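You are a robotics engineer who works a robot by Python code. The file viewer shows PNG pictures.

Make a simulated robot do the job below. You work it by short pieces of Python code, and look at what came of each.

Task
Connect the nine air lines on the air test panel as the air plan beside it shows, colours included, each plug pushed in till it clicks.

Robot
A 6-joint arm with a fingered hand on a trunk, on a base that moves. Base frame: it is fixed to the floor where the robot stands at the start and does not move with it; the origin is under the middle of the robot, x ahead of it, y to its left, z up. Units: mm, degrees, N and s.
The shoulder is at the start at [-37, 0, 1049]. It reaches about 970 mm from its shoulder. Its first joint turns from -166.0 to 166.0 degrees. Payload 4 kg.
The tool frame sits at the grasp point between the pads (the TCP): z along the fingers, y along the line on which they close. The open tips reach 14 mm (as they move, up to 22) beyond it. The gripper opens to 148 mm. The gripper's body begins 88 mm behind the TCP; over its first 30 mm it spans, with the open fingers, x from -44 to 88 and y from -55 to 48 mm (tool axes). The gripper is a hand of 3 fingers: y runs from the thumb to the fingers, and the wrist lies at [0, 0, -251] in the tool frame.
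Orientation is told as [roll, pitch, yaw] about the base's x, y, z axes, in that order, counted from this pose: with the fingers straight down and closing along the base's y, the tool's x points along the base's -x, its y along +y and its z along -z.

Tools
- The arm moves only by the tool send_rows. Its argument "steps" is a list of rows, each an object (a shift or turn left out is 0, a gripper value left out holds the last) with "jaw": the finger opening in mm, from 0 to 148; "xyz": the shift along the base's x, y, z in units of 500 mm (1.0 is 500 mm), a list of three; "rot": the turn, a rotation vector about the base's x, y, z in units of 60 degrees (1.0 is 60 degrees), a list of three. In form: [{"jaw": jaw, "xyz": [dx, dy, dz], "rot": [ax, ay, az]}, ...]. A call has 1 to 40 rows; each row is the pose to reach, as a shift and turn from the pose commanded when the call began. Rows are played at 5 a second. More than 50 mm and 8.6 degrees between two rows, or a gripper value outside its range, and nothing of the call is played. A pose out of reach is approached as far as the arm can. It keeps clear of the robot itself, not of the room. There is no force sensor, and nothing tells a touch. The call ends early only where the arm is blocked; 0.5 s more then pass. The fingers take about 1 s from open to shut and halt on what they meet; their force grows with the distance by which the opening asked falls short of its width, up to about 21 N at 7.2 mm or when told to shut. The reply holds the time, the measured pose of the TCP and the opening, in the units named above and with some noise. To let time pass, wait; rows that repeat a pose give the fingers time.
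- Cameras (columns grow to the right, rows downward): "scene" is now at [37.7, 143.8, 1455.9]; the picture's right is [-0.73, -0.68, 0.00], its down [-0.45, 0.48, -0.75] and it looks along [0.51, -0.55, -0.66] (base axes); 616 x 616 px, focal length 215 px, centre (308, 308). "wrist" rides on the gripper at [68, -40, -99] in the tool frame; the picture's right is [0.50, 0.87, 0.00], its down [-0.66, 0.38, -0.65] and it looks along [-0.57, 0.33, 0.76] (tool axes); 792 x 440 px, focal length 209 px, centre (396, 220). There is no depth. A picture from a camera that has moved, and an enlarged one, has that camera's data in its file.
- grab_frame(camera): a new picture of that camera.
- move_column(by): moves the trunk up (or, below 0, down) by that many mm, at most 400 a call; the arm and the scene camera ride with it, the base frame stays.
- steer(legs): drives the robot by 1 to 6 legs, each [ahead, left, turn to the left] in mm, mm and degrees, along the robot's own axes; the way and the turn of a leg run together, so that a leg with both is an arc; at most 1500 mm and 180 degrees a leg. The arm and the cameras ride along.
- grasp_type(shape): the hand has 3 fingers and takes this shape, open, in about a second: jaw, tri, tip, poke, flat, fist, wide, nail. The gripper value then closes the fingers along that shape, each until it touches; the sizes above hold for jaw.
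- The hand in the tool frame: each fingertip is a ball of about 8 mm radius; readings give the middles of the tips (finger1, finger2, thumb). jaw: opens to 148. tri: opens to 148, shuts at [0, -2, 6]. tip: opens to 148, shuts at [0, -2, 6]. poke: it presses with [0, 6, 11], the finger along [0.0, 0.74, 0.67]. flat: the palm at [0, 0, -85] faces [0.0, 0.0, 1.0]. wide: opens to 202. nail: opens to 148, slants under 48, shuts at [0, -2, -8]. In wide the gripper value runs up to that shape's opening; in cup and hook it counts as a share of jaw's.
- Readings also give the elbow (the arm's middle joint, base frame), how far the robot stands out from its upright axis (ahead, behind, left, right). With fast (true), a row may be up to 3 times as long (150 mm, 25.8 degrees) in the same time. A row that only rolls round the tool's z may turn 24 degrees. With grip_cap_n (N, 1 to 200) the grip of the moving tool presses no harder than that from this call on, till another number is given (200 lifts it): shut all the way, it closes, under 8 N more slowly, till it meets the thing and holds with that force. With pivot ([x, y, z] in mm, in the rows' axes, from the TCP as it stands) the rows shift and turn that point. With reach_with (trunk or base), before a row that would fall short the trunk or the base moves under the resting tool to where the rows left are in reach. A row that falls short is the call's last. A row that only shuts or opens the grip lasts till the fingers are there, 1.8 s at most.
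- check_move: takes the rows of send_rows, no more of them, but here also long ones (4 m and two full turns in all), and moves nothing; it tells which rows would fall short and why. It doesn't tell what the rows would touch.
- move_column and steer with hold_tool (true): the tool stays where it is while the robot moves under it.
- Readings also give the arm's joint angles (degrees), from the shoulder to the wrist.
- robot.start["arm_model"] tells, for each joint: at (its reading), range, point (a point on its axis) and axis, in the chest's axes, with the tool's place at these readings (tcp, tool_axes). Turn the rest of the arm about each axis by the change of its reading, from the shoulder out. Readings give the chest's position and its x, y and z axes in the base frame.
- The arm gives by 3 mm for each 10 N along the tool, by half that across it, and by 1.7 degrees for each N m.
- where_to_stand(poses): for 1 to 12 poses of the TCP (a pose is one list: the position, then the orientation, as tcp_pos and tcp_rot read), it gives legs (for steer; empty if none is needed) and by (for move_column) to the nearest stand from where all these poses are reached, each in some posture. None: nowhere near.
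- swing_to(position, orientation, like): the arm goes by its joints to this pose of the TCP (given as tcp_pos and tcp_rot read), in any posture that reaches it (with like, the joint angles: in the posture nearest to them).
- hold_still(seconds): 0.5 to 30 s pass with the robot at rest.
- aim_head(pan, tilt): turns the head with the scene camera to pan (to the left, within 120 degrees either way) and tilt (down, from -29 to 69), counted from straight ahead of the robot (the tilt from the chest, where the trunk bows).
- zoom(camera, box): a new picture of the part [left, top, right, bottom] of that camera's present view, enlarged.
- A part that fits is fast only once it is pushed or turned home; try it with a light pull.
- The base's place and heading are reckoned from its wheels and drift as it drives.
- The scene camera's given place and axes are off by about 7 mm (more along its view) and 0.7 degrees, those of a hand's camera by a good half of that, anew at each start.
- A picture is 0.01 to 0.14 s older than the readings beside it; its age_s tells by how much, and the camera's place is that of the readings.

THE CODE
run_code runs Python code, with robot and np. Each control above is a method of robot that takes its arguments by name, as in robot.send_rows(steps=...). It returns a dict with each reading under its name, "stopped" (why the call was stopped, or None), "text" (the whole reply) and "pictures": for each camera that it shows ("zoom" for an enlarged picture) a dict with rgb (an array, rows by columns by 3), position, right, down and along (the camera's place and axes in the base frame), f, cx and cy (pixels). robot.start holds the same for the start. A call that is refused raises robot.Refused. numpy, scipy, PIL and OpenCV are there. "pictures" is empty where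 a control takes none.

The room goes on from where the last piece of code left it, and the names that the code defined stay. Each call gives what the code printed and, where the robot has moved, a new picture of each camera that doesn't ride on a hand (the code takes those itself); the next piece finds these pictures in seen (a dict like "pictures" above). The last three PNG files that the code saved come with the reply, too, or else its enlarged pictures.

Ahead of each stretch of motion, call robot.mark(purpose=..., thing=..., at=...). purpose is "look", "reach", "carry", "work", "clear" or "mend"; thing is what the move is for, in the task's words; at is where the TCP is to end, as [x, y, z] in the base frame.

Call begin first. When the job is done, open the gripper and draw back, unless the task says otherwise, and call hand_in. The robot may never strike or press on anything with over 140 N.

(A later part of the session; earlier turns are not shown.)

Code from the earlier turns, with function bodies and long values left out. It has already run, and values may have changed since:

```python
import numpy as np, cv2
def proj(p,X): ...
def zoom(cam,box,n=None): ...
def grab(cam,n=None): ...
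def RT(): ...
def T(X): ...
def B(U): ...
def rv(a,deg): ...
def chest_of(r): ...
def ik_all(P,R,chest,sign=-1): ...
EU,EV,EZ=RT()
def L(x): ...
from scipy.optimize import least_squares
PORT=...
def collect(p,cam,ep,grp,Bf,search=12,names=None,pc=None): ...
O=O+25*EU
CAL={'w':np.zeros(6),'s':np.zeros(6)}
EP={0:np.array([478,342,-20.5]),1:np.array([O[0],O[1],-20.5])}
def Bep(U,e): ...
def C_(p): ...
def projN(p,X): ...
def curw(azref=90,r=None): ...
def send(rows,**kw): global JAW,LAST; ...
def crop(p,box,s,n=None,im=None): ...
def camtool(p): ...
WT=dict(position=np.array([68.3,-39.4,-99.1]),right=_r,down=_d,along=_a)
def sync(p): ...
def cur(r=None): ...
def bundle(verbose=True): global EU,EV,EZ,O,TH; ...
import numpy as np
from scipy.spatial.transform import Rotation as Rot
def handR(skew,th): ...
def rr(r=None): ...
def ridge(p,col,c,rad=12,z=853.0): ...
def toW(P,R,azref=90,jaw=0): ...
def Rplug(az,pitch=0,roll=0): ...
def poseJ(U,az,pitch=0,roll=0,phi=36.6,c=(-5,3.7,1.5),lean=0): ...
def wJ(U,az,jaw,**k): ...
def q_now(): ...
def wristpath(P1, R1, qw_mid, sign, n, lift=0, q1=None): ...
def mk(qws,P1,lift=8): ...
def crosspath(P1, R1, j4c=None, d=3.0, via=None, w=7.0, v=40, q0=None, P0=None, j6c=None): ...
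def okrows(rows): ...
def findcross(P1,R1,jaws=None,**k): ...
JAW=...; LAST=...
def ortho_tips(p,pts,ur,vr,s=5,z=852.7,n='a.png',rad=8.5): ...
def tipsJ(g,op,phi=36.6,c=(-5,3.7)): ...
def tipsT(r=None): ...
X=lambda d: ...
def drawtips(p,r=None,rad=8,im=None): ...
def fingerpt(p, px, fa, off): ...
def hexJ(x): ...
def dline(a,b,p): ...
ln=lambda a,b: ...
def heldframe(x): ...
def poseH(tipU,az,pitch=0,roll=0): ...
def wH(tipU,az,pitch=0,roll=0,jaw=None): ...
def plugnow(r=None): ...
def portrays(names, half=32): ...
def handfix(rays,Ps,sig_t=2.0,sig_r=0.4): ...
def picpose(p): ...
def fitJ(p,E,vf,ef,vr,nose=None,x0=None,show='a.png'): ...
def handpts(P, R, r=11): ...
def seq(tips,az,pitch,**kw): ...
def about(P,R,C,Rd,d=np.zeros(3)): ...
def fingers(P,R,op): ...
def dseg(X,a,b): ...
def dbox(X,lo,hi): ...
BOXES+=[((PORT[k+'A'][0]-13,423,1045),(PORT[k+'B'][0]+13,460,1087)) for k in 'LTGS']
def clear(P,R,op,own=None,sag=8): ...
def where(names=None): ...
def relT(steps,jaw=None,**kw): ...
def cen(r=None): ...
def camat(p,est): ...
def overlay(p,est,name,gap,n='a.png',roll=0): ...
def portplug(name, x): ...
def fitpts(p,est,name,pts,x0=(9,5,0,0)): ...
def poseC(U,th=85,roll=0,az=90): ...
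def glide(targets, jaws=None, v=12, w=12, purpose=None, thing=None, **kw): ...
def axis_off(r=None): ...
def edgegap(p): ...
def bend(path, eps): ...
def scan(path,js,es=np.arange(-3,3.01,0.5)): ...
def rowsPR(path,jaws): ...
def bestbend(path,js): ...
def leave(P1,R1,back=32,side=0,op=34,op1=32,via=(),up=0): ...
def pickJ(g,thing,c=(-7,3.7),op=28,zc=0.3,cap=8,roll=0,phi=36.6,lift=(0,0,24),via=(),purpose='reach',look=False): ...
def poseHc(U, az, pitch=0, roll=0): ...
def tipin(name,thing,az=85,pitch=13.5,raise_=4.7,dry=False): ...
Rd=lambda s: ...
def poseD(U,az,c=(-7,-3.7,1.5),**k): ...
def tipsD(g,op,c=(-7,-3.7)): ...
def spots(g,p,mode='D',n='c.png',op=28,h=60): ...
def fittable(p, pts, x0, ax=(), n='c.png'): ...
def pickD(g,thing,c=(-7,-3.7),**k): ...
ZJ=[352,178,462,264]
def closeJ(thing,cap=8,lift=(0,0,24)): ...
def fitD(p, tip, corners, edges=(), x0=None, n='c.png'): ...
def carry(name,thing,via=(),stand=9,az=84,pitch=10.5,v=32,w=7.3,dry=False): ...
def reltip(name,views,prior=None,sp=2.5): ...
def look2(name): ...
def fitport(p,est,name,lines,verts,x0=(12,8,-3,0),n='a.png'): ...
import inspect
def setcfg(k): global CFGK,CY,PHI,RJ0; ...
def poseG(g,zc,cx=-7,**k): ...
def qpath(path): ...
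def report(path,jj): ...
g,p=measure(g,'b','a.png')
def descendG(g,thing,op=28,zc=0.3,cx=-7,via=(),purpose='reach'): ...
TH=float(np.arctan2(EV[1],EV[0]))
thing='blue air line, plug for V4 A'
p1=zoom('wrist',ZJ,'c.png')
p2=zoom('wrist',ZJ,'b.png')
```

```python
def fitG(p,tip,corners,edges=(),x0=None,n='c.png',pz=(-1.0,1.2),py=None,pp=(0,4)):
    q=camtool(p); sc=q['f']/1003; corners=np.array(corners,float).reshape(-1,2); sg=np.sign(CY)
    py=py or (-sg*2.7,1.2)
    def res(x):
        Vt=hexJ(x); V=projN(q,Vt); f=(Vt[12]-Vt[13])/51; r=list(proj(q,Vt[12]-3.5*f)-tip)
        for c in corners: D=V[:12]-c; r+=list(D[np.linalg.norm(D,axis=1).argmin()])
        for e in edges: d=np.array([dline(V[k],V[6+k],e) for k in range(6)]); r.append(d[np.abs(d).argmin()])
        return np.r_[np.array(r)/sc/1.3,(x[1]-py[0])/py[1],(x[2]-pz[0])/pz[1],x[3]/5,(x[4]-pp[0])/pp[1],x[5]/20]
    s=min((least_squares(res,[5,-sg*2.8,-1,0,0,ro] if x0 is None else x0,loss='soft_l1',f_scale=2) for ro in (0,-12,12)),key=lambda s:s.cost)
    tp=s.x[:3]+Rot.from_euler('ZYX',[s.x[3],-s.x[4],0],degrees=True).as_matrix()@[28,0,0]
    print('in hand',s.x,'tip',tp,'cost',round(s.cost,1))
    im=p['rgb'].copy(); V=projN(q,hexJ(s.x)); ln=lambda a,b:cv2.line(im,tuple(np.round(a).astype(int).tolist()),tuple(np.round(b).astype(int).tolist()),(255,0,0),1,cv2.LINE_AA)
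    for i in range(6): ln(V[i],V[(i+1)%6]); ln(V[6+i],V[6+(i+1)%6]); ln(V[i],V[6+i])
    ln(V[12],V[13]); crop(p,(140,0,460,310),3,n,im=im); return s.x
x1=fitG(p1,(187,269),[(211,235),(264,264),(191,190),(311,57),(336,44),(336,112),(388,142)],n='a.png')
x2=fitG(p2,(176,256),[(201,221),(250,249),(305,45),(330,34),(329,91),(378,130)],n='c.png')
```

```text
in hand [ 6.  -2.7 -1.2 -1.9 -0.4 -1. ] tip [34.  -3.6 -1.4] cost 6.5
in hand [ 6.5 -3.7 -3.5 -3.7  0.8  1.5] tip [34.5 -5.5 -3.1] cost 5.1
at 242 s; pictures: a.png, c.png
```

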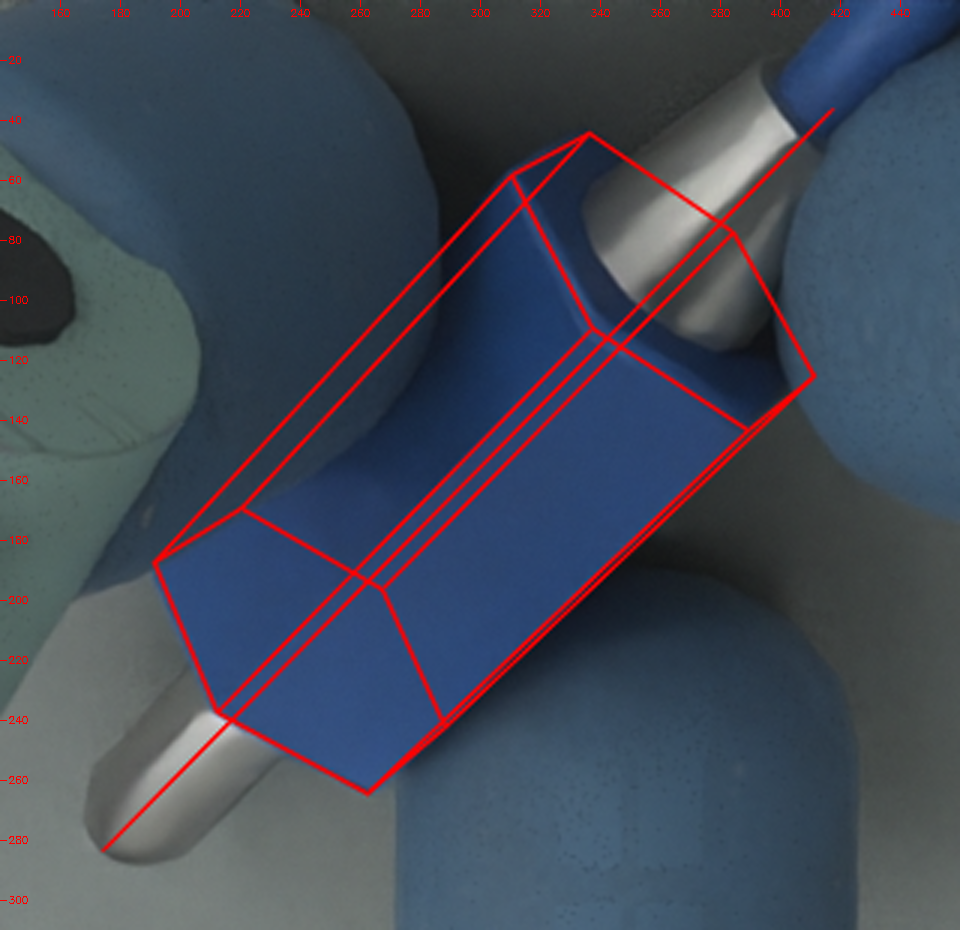

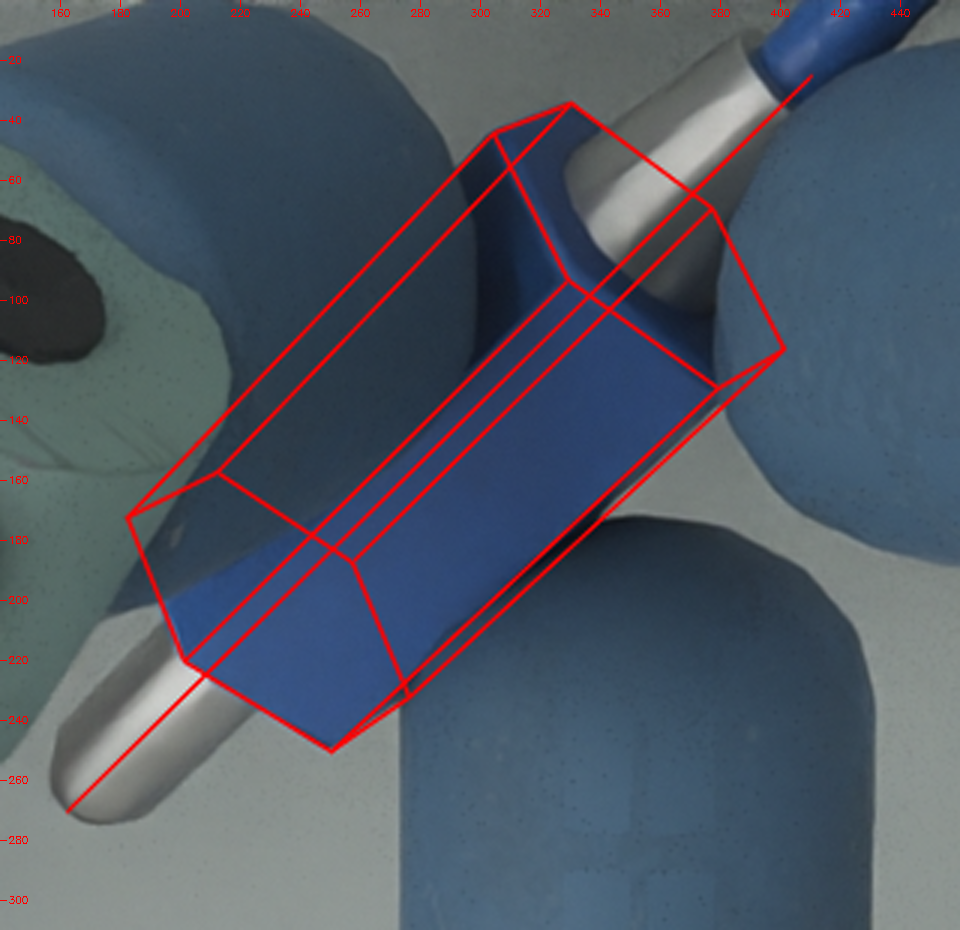

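```python
HT,HR=heldframe(x2)
print(plugnow())
via=[poseHc([1150,235,918],52,3),poseHc([1030,315,928],88,8)]
p3=carry('V4A',thing,via=via,stand=8,az=95,pitch=10,v=40)
```

```text
(array([1231.9,  191.9,  884.5]), np.float64(20.1), np.float64(0.9))
14 rows {'panel': 12.2, 'cam': 102.8, 'seated': 23.4, 'table': 34.5} tip v max 414.0 q [  25.   38.   78.    5.   37. -115.] [ 52.  46.  98.   6.  42. -70.]
stop None t 244.9 w [963.9 387.7 920.7 255.2  -8.8  -3.2] op 14.9 tips [[11.0, 6.8, 4.1], [-9.3, 7.8, 3.7], [-0.4, -15.2, 4.8]] q [25, 47, 0, 78, 6, 42, -113]
('r', array([12.9, 12.1, 15.2]), 'z', array([4.1, 3.7, 4.8]), 'op', 14.9)
at 245 s; pictures: scene, a.png, b.png
```

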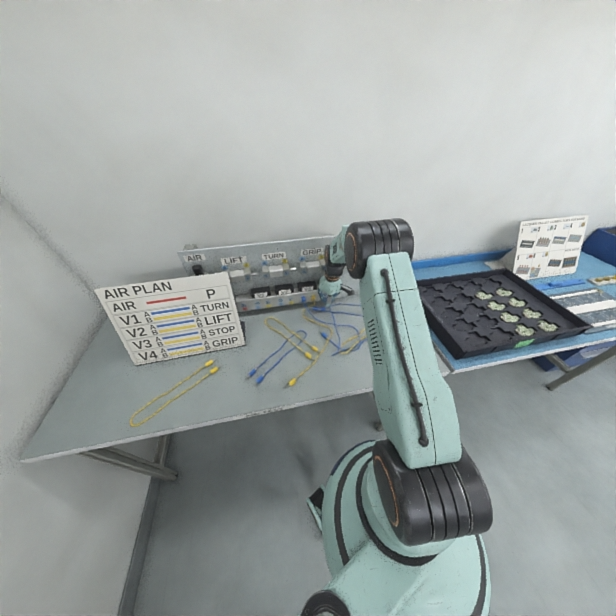

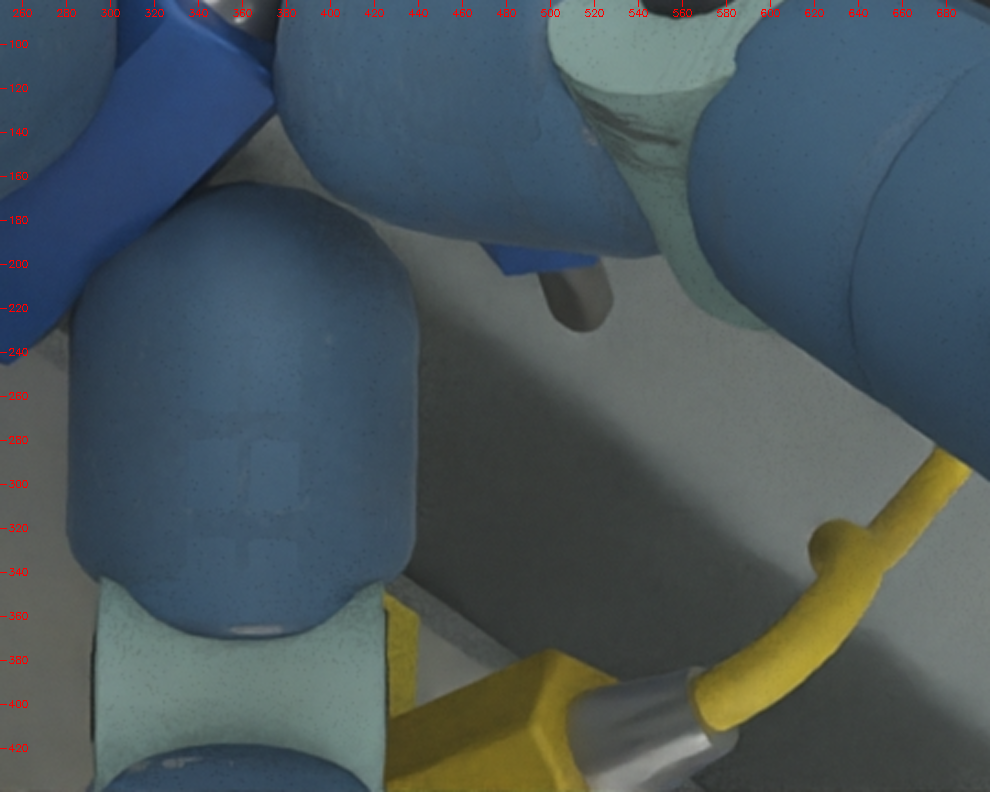

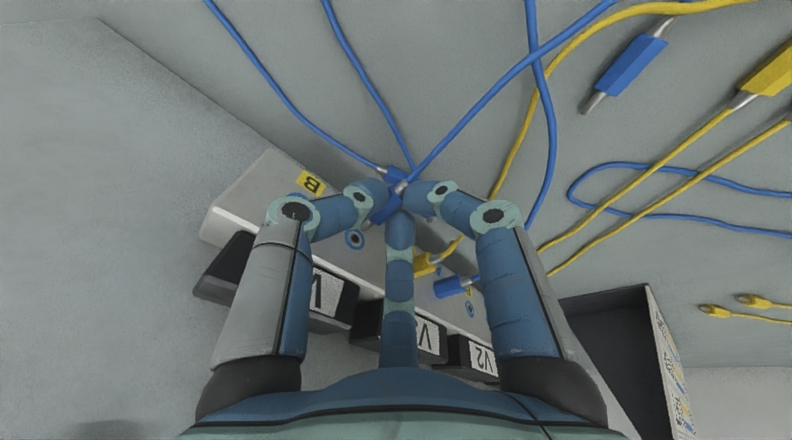

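```python
est=where(['V4A','V2B','V2A','GA','GB','SA'])
crop(p3,(140,0,460,310),3,'a.png')
ZB=[335,205,405,255]
pb=zoom('wrist',ZB); 
def ringover(p,est,name,n='b.png',tip=True):
    q=camat(p,est); im=p['rgb'].copy(); a=np.radians(np.arange(0,361,15))
    for rad in (8.8,3.5):
        ring=projN(q,B(PORT[name])+rad*(np.outer(np.cos(a),EU)+np.outer(np.sin(a),EZ)))
        cv2.polylines(im,[np.round(ring).astype('i4')],True,(255,255,0),1,cv2.LINE_AA)
    if tip:
        ct=camtool(p); c=HT-3.2*HR[:,0]; px=proj(ct,c); rad=3.2*ct['f']/((c-ct['position'])@ct['along'])
        cv2.circle(im,(int(px[0]),int(px[1])),int(rad),(255,0,0),1,cv2.LINE_AA)
    crop(p,(0,0,792,440),1.4,n,im=im)
ringover(pb,est,'V4A'); print(plugnow(),PORT['V4A'])
```

```text
V4A [-0.8  0.   0.1] 0.78 0.71
V2B [-0.8 -0.   0.3] 0.8 0.59
V2A [-0.3 -0.   0.6] 0.28 0.01
fix (table axes) [ 0.7 -0.  -0. ] [-0.   0.   0.1] cost 0.1
(array([962.9, 415.1, 922. ]), np.float64(94.8), np.float64(10.1)) [962.5 422.  926.1]
at 245 s; pictures: a.png, b.png
```

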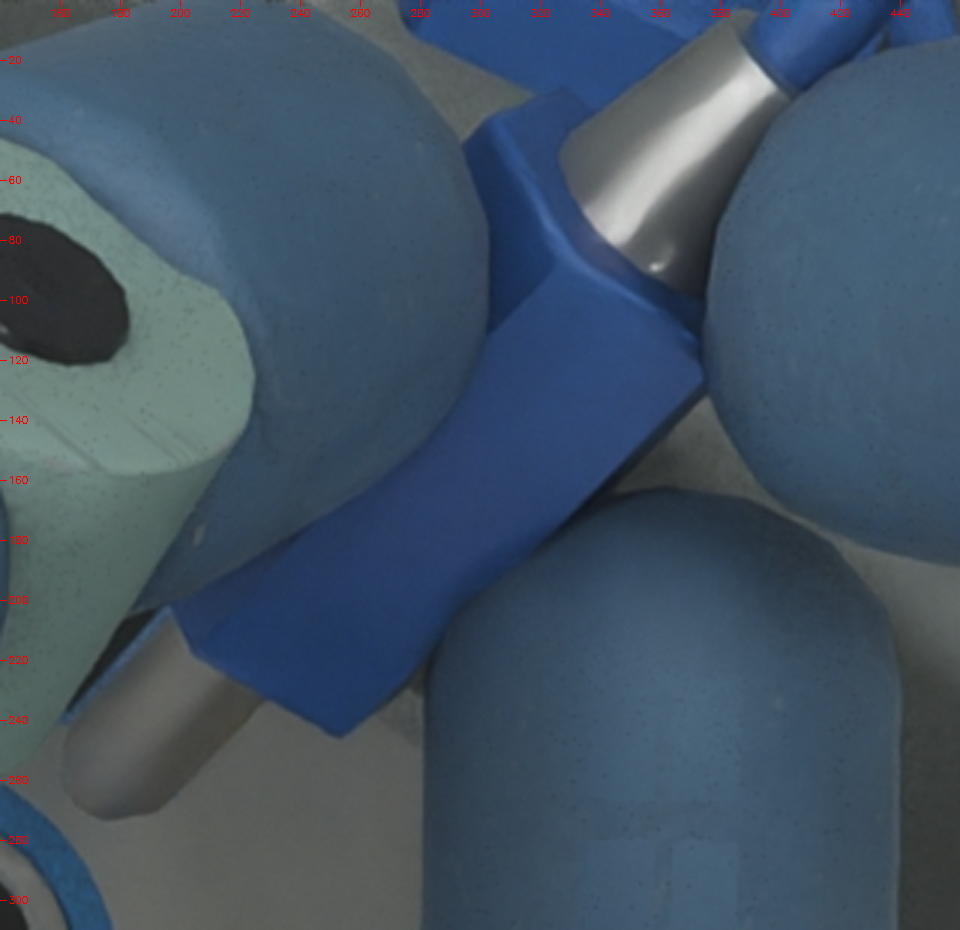

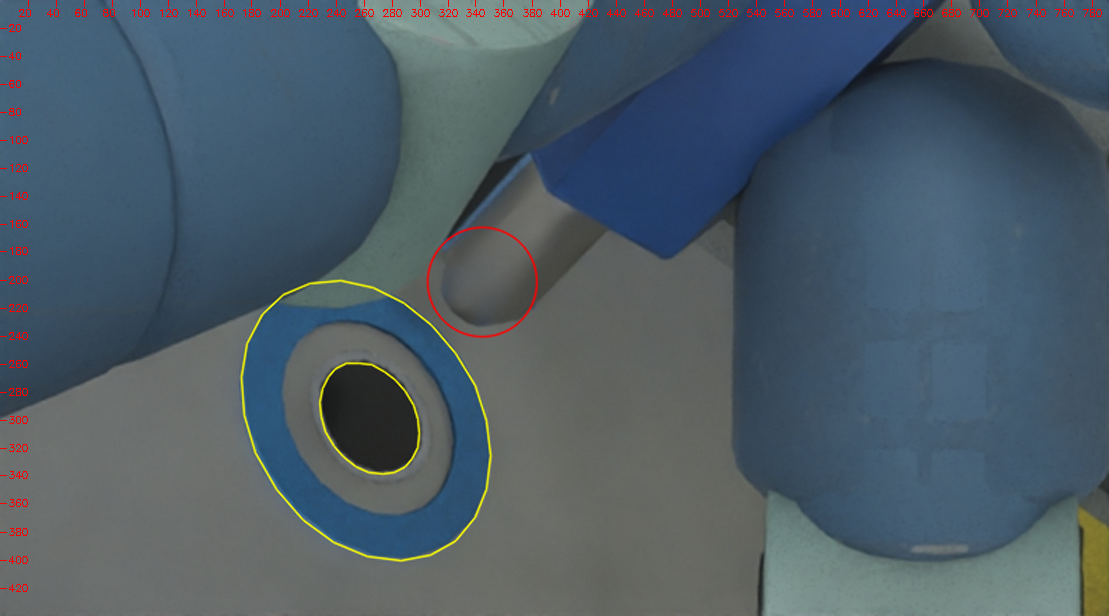

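```python
x3=fitG(p3,(180,255),[(204,218),(254,246),(302,39),(327,29),(327,85),(375,124)],n='c.png',pz=(-3,2))
HT,HR=heldframe(x3); print(plugnow())
S=grab('scene'); c=proj(C_(S),B(PORT['V4A'])); ph=zoom('scene',[c[0]-18,c[1]-16,c[0]+18,c[1]+20])
im=ph['rgb'].copy(); q=C_(ph); P,R=cur()
for Xp,col in ((B(PORT['V4A']),(255,255,0)),(P+R@HT,(255,0,0)),(P+R@(HT-28*HR[:,0]),(0,255,0)),(P+R@(HT-50*HR[:,0]),(0,255,0))):
    px=proj(q,Xp); cv2.circle(im,(int(px[0]),int(px[1])),2,col,-1)
crop(ph,(100,100,516,516),2.2,'a.png',im=im); print(T(q['position']))
```

```text
in hand [ 6.7 -3.6 -4.7 -2.3  1.5  1.4] tip [34.7 -4.7 -4. ] cost 4.7
(array([962.1, 415.3, 921.2]), np.float64(96.3), np.float64(10.8))
[ 744.  -272.4 1565.4]
at 245 s; pictures: c.png, a.png
```

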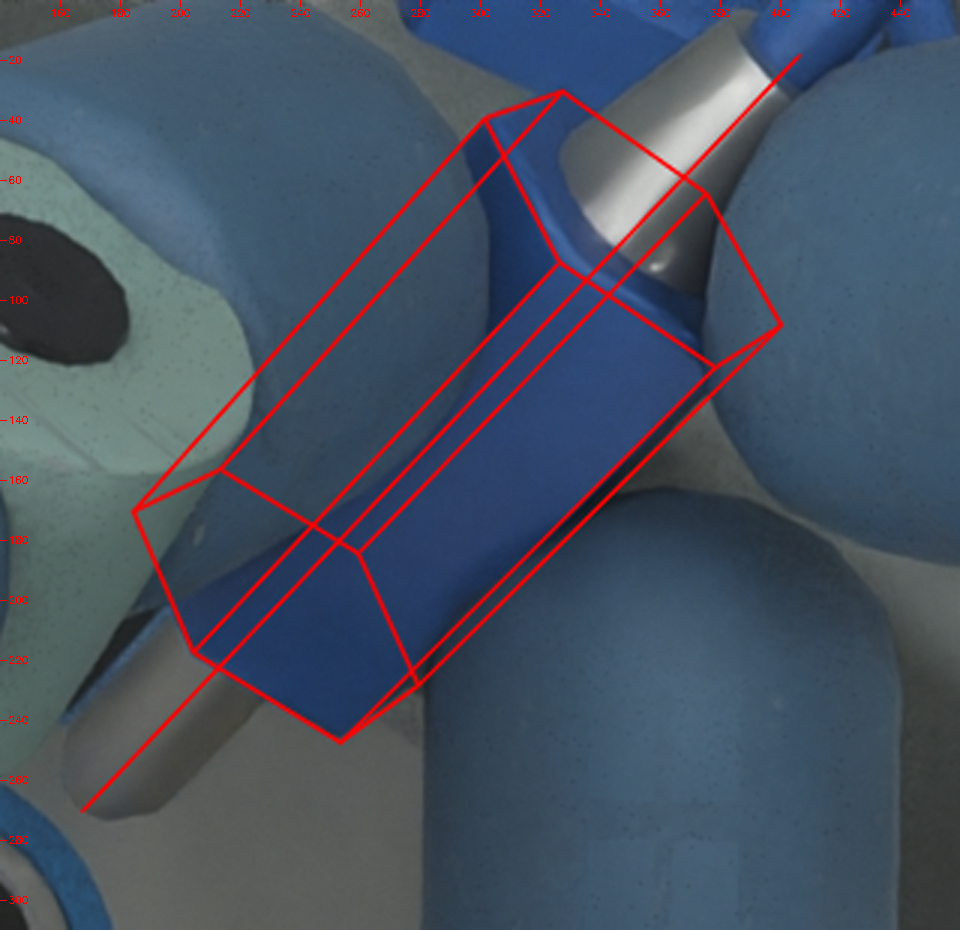

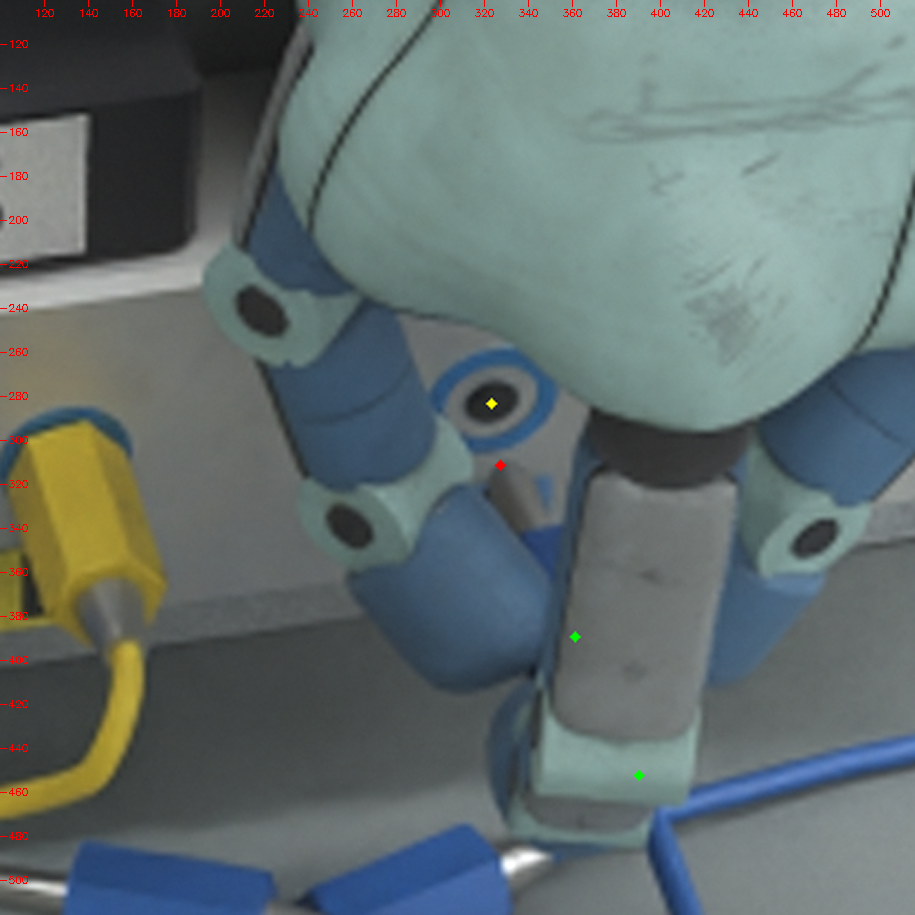

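```python
def clearparts(P,R,op):
    F=fingers(P,R,op); Xp,rad=F[...,:3],F[...,3]
    d=np.min([dbox(Xp,*b) for b in BOXES],0)-rad
    return d[:,:6].min().round(1),d[:,6:12].min().round(1),d[:,12:].min().round(1)
pt=PORT['V4A']
for az in (93,96,99):
    for pitch in (5,8,11):
        print(az,pitch,[clearparts(*poseH(pt+[0,dep,0.5],az,pitch),8.2) for dep in (5,7)])
```

```text
93 5 [(np.float64(3.0), np.float64(-3.9), np.float64(-3.9)), (np.float64(1.0), np.float64(-4.4), np.float64(-4.4))]
93 8 [(np.float64(4.0), np.float64(-2.5), np.float64(-2.5)), (np.float64(2.0), np.float64(-3.5), np.float64(-3.5))]
93 11 [(np.float64(4.9), np.float64(-0.6), np.float64(-0.6)), (np.float64(2.9), np.float64(-1.9), np.float64(-1.9))]
96 5 [(np.float64(4.0), np.float64(-3.0), np.float64(-3.0)), (np.float64(2.0), np.float64(-3.8), np.float64(-3.8))]
96 8 [(np.float64(5.0), np.float64(-1.1), np.float64(-1.1)), (np.float64(3.0), np.float64(-2.4), np.float64(-2.4))]
96 11 [(np.float64(5.9), np.float64(1.0), np.float64(1.0)), (np.float64(3.9), np.float64(-0.5), np.float64(-0.5))]
99 5 [(np.float64(5.0), np.float64(-1.8), np.float64(-1.8)), (np.float64(3.0), np.float64(-2.9), np.float64(-2.9))]
99 8 [(np.float64(5.9), np.float64(0.4), np.float64(0.4)), (np.float64(3.9), np.float64(-1.0), np.float64(-1.0))]
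99 11 [(np.float64(6.8), np.float64(2.7), np.float64(2.7)), (np.float64(4.8), np.float64(1.2), np.float64(1.2))]
at 245 s; pictures: none, as the robot has not moved
```

```python
def tipinG(name,thing,az=96,pitch=9.5,depth=6.5,raise_=2.5,side=None,dry=False,los=3.0):
    pt=PORT[name]; fa=RT()@Rplug(az,pitch)[:,0]; P,R=poseH(pt,az,pitch)
    cam=T(P+R@WT['position']); d=(pt-cam)/np.linalg.norm(pt-cam)
    A=pt+[0,-1.5,0]+3*fa                      # tip when the nose's round end meets the rim
    side=np.tan(np.radians(90-az))*12 if side is None else side
    tips=[A-(los+1.5)*d-1.5*np.array([0,1,0]),A-los*d,A-los*0.45*d,A+0.3*d]
    E=A+0.3*d; n=depth-(E[1]-pt[1])
    tips+=[E+np.array([side*a,n*b,raise_*a]) for a,b in ((0,0.35),(0.3,0.65),(0.75,0.9),(1,1))]
    path=[poseH(t,az,pitch) for t in tips]; print('sight',d.round(2),clearparts(*path[-1],8.2),'from',(plugnow()[0]-pt).round(1))
    if dry: return
    robot.mark(purpose='work',thing=thing,at=L(path[-1][0]))
    send(rowsPR(path,JAW)); print(rr(),plugnow())
def views(name):
    pw=zoom('wrist',[335,180,445,255]); crop(pw,(0,0,792,440),1.4,'a.png')
    S=grab('scene'); c=proj(C_(S),B(PORT[name])); ph=zoom('scene',[c[0]-18,c[1]-16,c[0]+18,c[1]+20]); crop(ph,(150,150,466,466),2.4,'b.png'); return pw,ph
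tipinG('V4A',thing)
pw,ph=views('V4A')
```

```text
sight [-0.4  0.7 -0.6] (np.float64(3.9), np.float64(-2.3), np.float64(-2.3)) from [-0.4 -6.7 -4.9]
stop None t 246.9 w [962.9 399.3 929.5 255.   -7.5  -2.6] op 14.3 tips [[9.3, 6.1, 3.7], [-7.9, 6.8, 3.1], [-0.3, -15.0, 6.5]] q [25, 48, 0, 73, 5, 47, -112]
('r', array([11.1, 10.4, 15. ]), 'z', array([3.7, 3.1, 6.5]), 'op', 14.3) (array([960.5, 427.1, 929.1]), np.float64(96.0), np.float64(9.4))
at 247 s; pictures: scene, a.png, b.png
```

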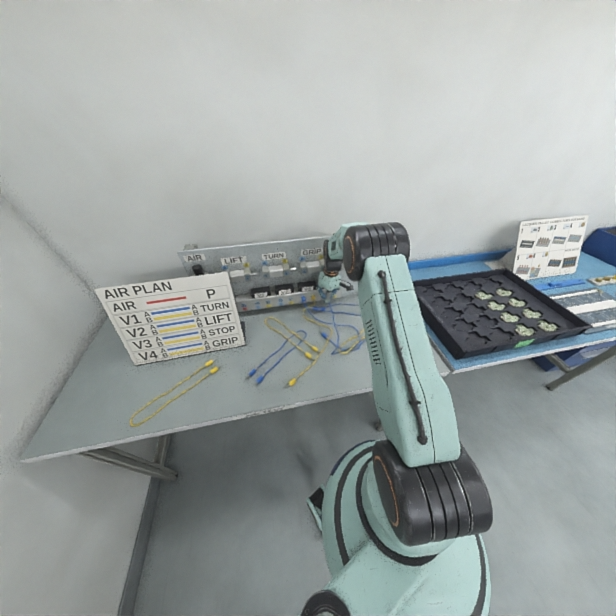

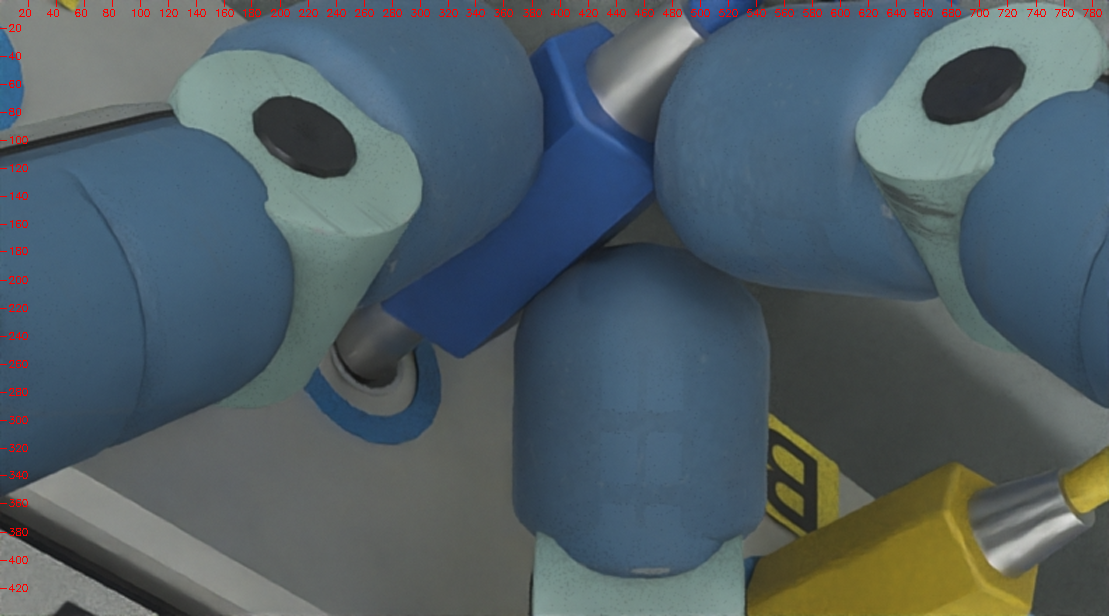

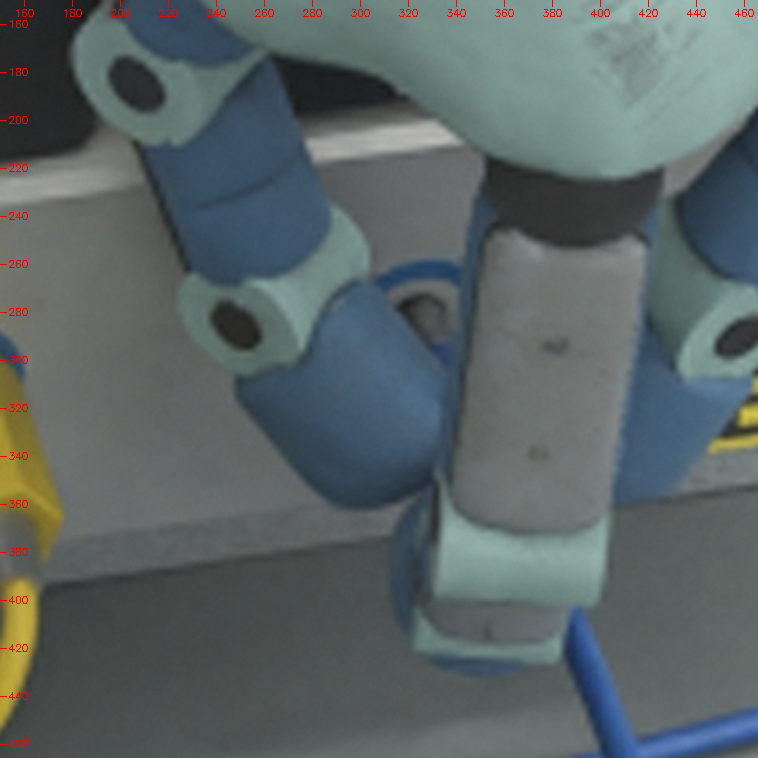

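```python
def hexP(name,x):
    # x: gap from the port's plane to the body's front (along the axis), yaw (az-90), pitch, roll, du, dz at the mouth
    Rp=Rplug(90+x[1],x[2],x[3]); k=np.radians(np.arange(6)*60); ring=np.c_[np.zeros(6),7.8*np.cos(k),7.8*np.sin(k)]
    V=np.r_[ring+[-x[0],0,0],ring+[-x[0]-25,0,0],[[15.5-x[0],0,0],[-x[0]-35,0,0]]]
    return V@Rp.T+B(PORT[name]+[x[4],0,x[5]])
def fitP(p,est,name,corners,edges=(),x0=(9,5,9,0,0,0),n='c.png',box=(0,0,792,440),s_=1.4):
    q=camat(p,est); corners=np.array(corners,float).reshape(-1,2); sc=q['f']/1003
    def res(x):
        V=projN(q,hexP(name,x)); r=[]
        for c in corners: D=V[:12]-c; r+=list(D[np.linalg.norm(D,axis=1).argmin()])
        for e in edges: d=np.array([dline(V[k],V[6+k],e) for k in range(6)]); r.append(d[np.abs(d).argmin()])
        return np.r_[np.array(r)/sc/1.3,x[4]/0.3,x[5]/0.3,x[3]/30,(x[1]-x0[1])/6,(x[2]-x0[2])/8]
    s=min((least_squares(res,np.array(x0,float)+[0,0,0,ro,0,0],loss='soft_l1',f_scale=2) for ro in (0,-15,15,30)),key=lambda s:s.cost)
    print('gap,yaw,pitch,roll,du,dz',s.x,'depth',round(15.5-s.x[0],1),'cost',round(s.cost,1),'sd',np.sqrt(np.diag(np.linalg.inv(s.jac.T@s.jac)))[:3])
    im=p['rgb'].copy(); V=projN(q,hexP(name,s.x)); ln=lambda a,b:cv2.line(im,tuple(np.round(a).astype(int).tolist()),tuple(np.round(b).astype(int).tolist()),(255,0,0),1,cv2.LINE_AA)
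    for i in range(6): ln(V[i],V[(i+1)%6]); ln(V[6+i],V[6+(i+1)%6]); ln(V[i],V[6+i])
    ln(V[12],V[13]); a=np.radians(np.arange(0,361,15))
    for rad in (8.8,3.5): cv2.polylines(im,[np.round(projN(q,B(PORT[name])+rad*(np.outer(np.cos(a),EU)+np.outer(np.sin(a),EZ)))).astype('i4')],True,(255,255,0),1,cv2.LINE_AA)
    crop(p,box,s_,n,im=im); return s.x
est=where(['V4A','V2B','V4B','V2A'])
crop(pw,(200,0,520,320),3,'a.png')
xp=fitP(pw,est,'V4A',[(329,255),(391,29),(426,16),(416,81),(464,132)],box=(200,0,520,320),s_=3); print(plugnow())
```

```text
V4A [0.6 0.  2.8] 0.42 0.26
V2B [ 3.3 -0.   2.9] 0.82 0.52
V4B [0.  0.  2.5] 0.85 0.66
V2A [-2.6 -0.  -6. ] 0.07 0.03
fix (table axes) [ 0.5 -1.1 -0.4] [0.  0.  0.1] cost 0.2
gap,yaw,pitch,roll,du,dz [10.7  5.4  4.1  4.8  0.1 -0.2] depth 4.8 cost 13.2 sd [0.4 0.6 1.1]
(array([961.9, 426.6, 930.1]), np.float64(96.0), np.float64(9.4))
at 247 s; pictures: a.png, c.png
```

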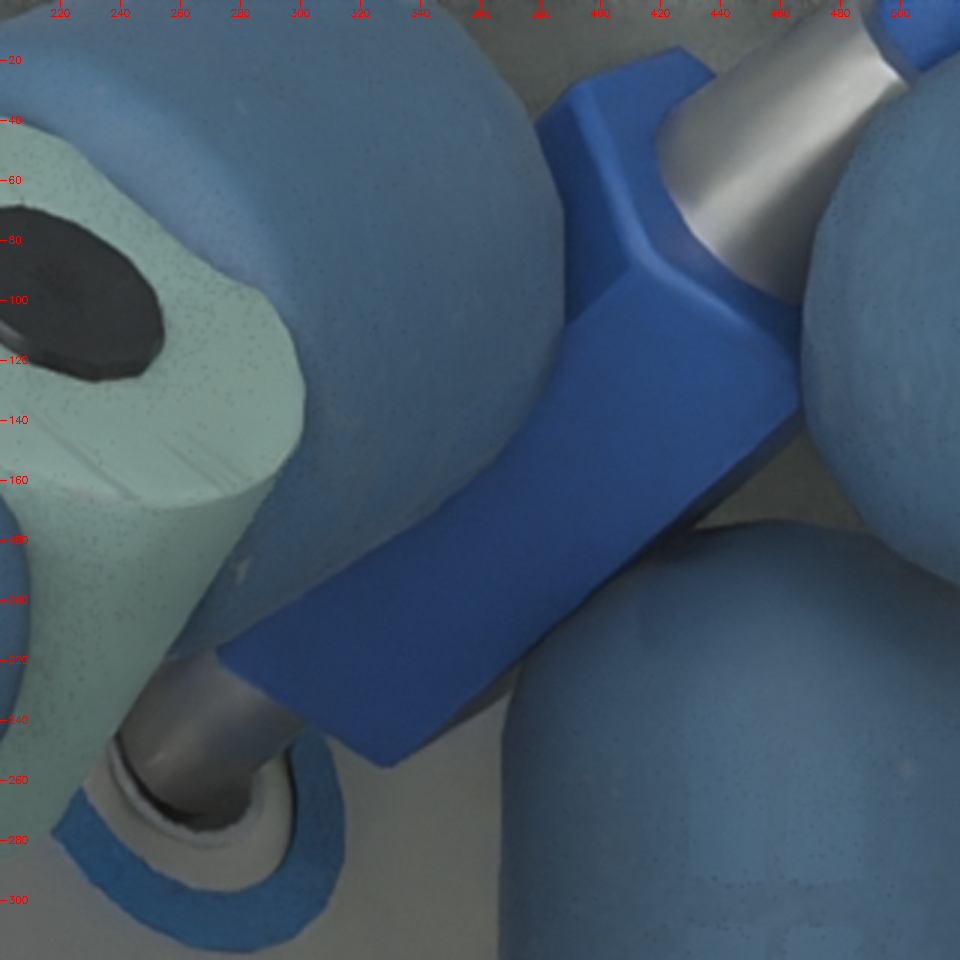

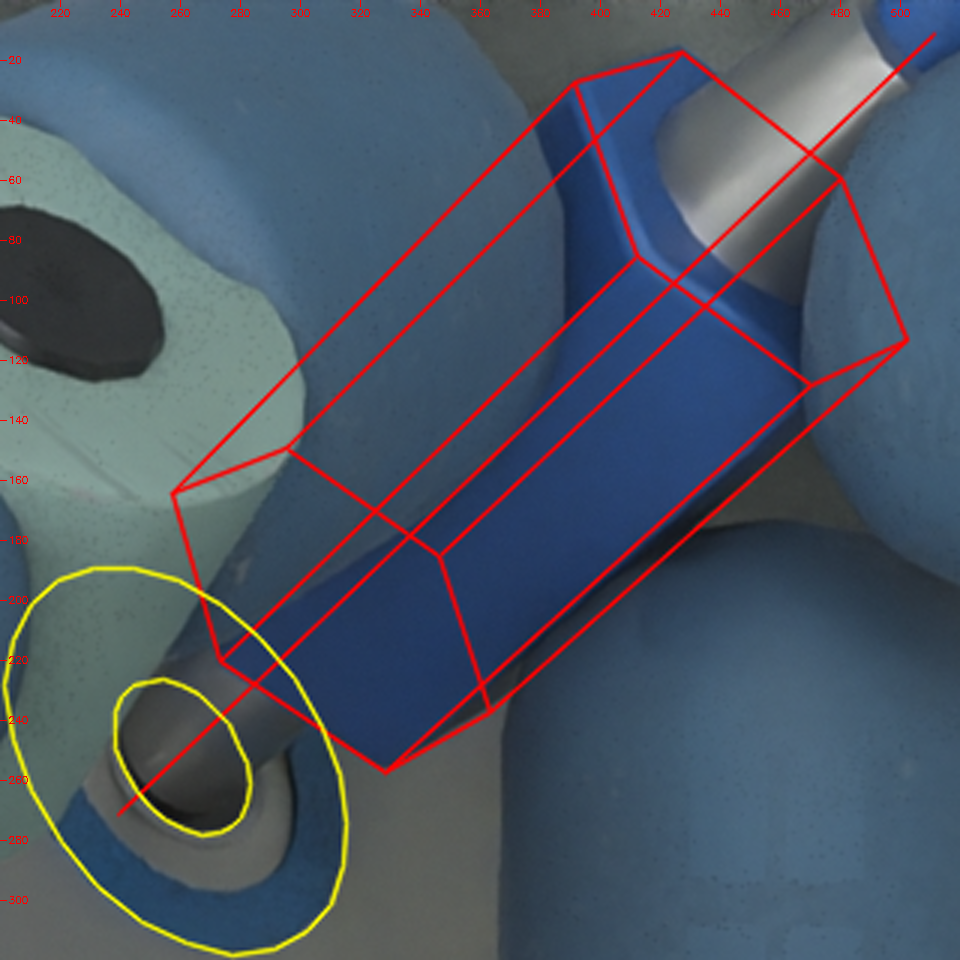

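```python
P,R=cur(); Cb=B(cen())
path=[about(P,R,Cb,rv(EU,a),EV*b-EU*c) for a,b,c in ((0.8,0.9,0.1),(1.6,2.1,0.3),(2,3,0.5))]
print(clearparts(*path[0],8),clearparts(*path[-1],8),plugnow())
robot.mark(purpose='work',thing=thing,at=L(path[-1][0]))
send(rowsPR(path,JAW)); print(rr(),plugnow())
pw,ph=views('V4A'); crop(pw,(200,0,520,320),3,'a.png')
```

```text
(np.float64(5.2), np.float64(-0.6), np.float64(-0.6)) (np.float64(3.5), np.float64(-1.6), np.float64(-1.6)) (array([961.9, 426.6, 930.1]), np.float64(96.0), np.float64(9.4))
stop None t 247.8 w [963.3 400.5 931.2 255.   -9.1  -3.1] op 14.8 tips [[11.0, 5.4, 4.2], [-8.0, 8.0, 4.5], [-0.3, -15.0, 6.5]] q [25, 48, 0, 74, 5, 44, -112]
('r', array([12.3, 11.3, 15. ]), 'z', array([4.2, 4.5, 6.5]), 'op', 14.8) (array([961. , 428.3, 931.6]), np.float64(95.9), np.float64(11.0))
at 248 s; pictures: scene, b.png, a.png
```

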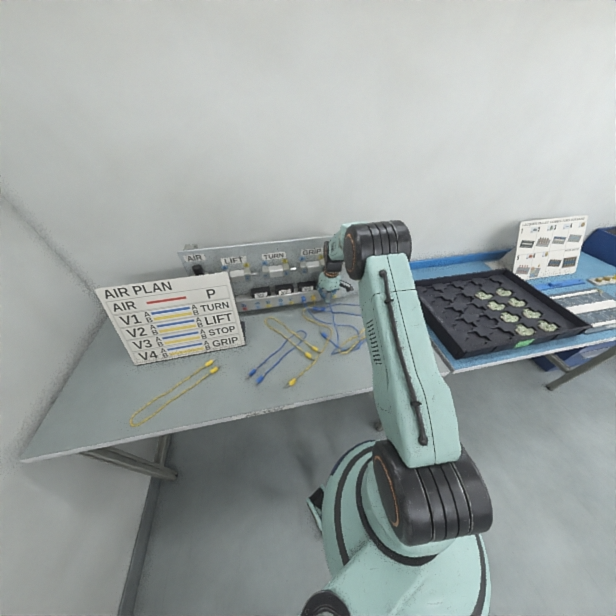

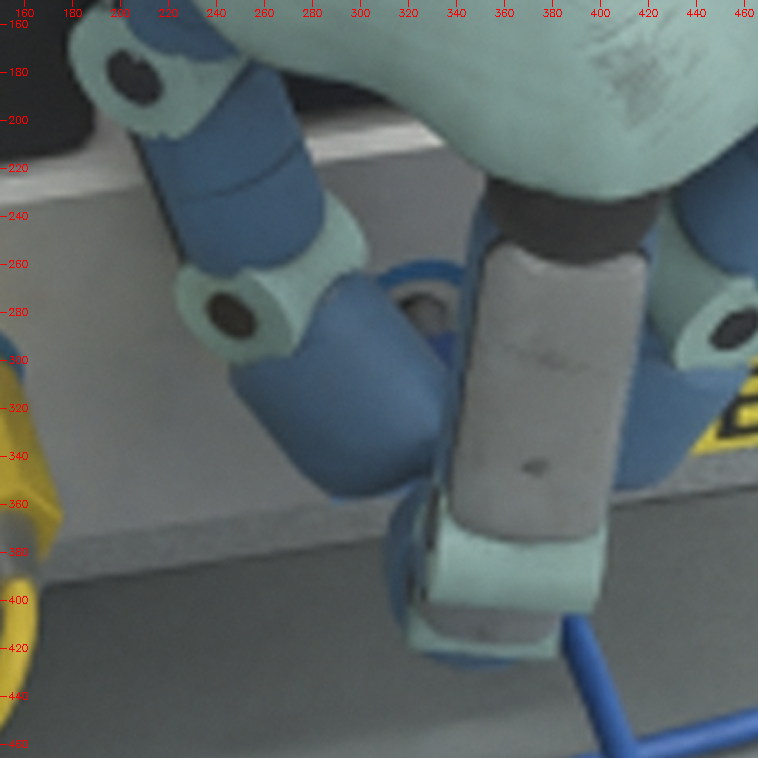

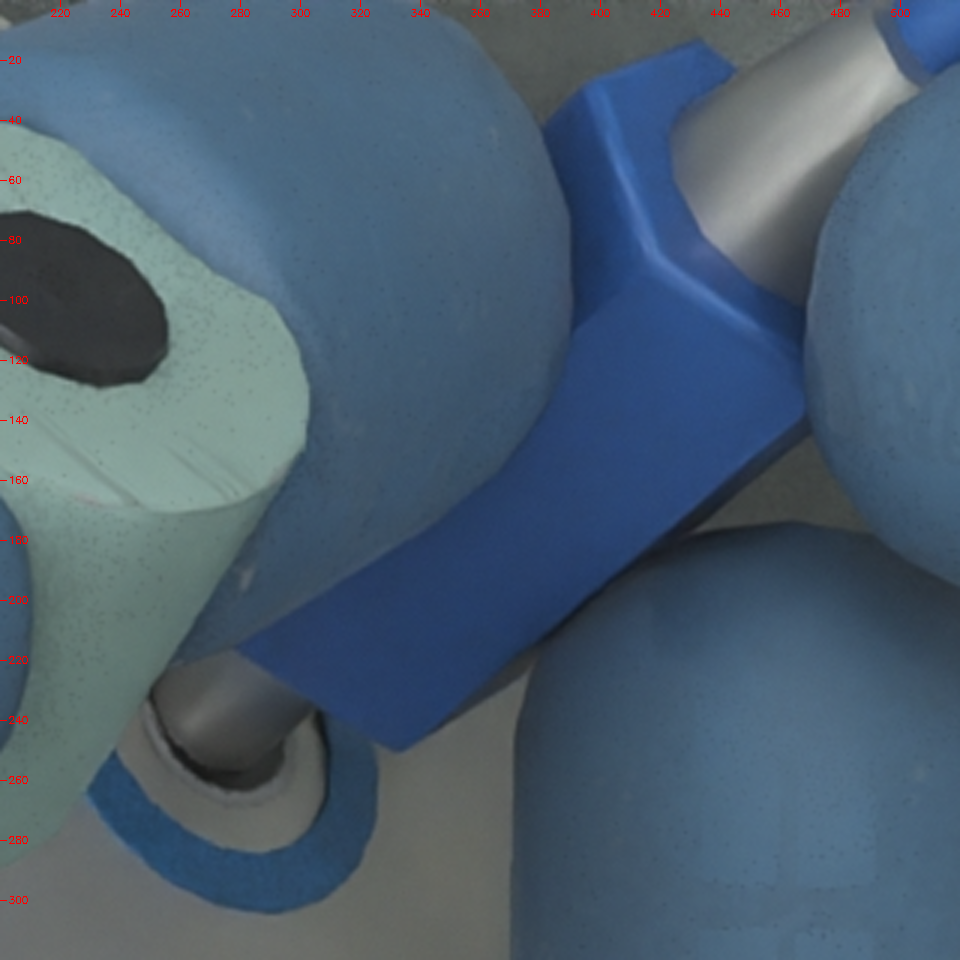

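```python
est=where(['V2B','V4B'])
xp=fitP(pw,est,'V4A',[(333,250),(397,26),(432,13),(419,86),(468,136)],box=(200,0,520,320),s_=3)
print(tipsT()-pt, curw(), q_now())
ch=chest_of(LAST)
for roll in (-60,-30,0,30,60,90,120,180):
    P1,R1=poseC(pt+[0,-29,-2.5],85,roll); print(roll,ik_all(P1,R1,ch,-1).round(0),clear(P1,R1,30,'V4A'),clear(P1,R1,8), (T(P1+R1@WT['position'])-pt).round(0))
```

```text
V2B [2.3 0.  1.8] 0.8 0.4
V4B [-0.3  0.   1.6] 0.88 0.67
fix (table axes) [ 0.6 -0.8 -0.3] [0. 0. 0.] cost 0.2
gap,yaw,pitch,roll,du,dz [ 9.9  5.6  2.5  4.2  0.2 -0.2] depth 5.6 cost 12.0 sd [0.4 0.6 1. ]
[[ -3.6 -41.    3.3]
 [-11.  -23.5   6. ]
 [ 13.2 -24.7   3.5]] [964.3 400.4 931.1 255.1  -9.2  -3.1] [  24.8   47.5   74.5    5.    43.8 -112.2]
-60 [ 26.  59. 114.  -5. -82.   2.] {'panel': np.float64(20.4), 'cam': np.float64(122.0), 'seated': np.float64(17.9), 'own': array([7.8, 7.8, 5.2]), 'table': np.float64(10.9)} {'panel': np.float64(20.9), 'cam': np.float64(122.0), 'seated': np.float64(23.4), 'own': None, 'table': np.float64(18.7)} [ -68. -136.  -33.]
-30 [ 26.  59. 114.  -5. -82.  32.] {'panel': np.float64(19.7), 'cam': np.float64(118.2), 'seated': np.float64(31.8), 'own': array([8. , 7.2, 5.6]), 'table': np.float64(18.3)} {'panel': np.float64(20.5), 'cam': np.float64(118.2), 'seated': np.float64(33.6), 'own': None, 'table': np.float64(25.1)} [ -79. -133.    7.]
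0 [ 26.  59. 114.  -5. -82.  62.] {'panel': np.float64(19.4), 'cam': np.float64(116.0), 'seated': np.float64(20.8), 'own': array([8. , 6.4, 6.4]), 'table': np.float64(38.5)} {'panel': np.float64(20.4), 'cam': np.float64(116.0), 'seated': np.float64(25.4), 'own': None, 'table': np.float64(42.5)} [ -68. -129.   46.]
30 [ 26.  59. 114.  -5. -82.  92.] {'panel': np.float64(19.7), 'cam': np.float64(116.2), 'seated': np.float64(11.3), 'own': array([8. , 5.6, 7.2]), 'table': np.float64(18.3)} {'panel': np.float64(20.5), 'cam': np.float64(116.2), 'seated': np.float64(19.2), 'own': None, 'table': np.float64(25.1)} [ -39. -127.   75.]
60 [ 26.  59. 114.  -5. -82. 122.] {'panel': np.float64(20.4), 'cam': np.float64(115.2), 'seated': np.float64(17.9), 'own': array([7.8, 5.2, 7.8]), 'table': np.float64(10.9)} {'panel': np.float64(20.9), 'cam': np.float64(115.2), 'seated': np.float64(23.4), 'own': None, 'table': np.float64(18.7)} [   0. -126.   85.]
90 [ 26.  59. 114.  -5. -82. 152.] {'panel': np.float64(19.7), 'cam': np.float64(116.2), 'seated': np.float64(31.8), 'own': array([7.2, 5.6, 8. ]), 'table': np.float64(18.3)} {'panel': np.float64(20.5), 'cam': np.float64(116.2), 'seated': np.float64(33.6), 'own': None, 'table': np.float64(25.1)} [  39. -127.   75.]
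120 [  26.   59.  114.   -5.  -82. -178.] {'panel': np.float64(19.4), 'cam': np.float64(116.0), 'seated': np.float64(20.8), 'own': array([6.4, 6.4, 8. ]), 'table': np.float64(38.5)} {'panel': np.float64(20.4), 'cam': np.float64(116.0), 'seated': np.float64(25.4), 'own': None, 'table': np.float64(42.5)} [  68. -129.   46.]
180 [  26.   59.  114.   -5.  -82. -118.] {'panel': np.float64(20.4), 'cam': np.float64(122.0), 'seated': np.float64(17.9), 'own': array([5.2, 7.8, 7.8]), 'table': np.float64(10.9)} {'panel': np.float64(20.9), 'cam': np.float64(122.0), 'seated': np.float64(23.4), 'own': None, 'table': np.float64(18.7)} [  68. -136.  -33.]
at 248 s; pictures: c.png
```

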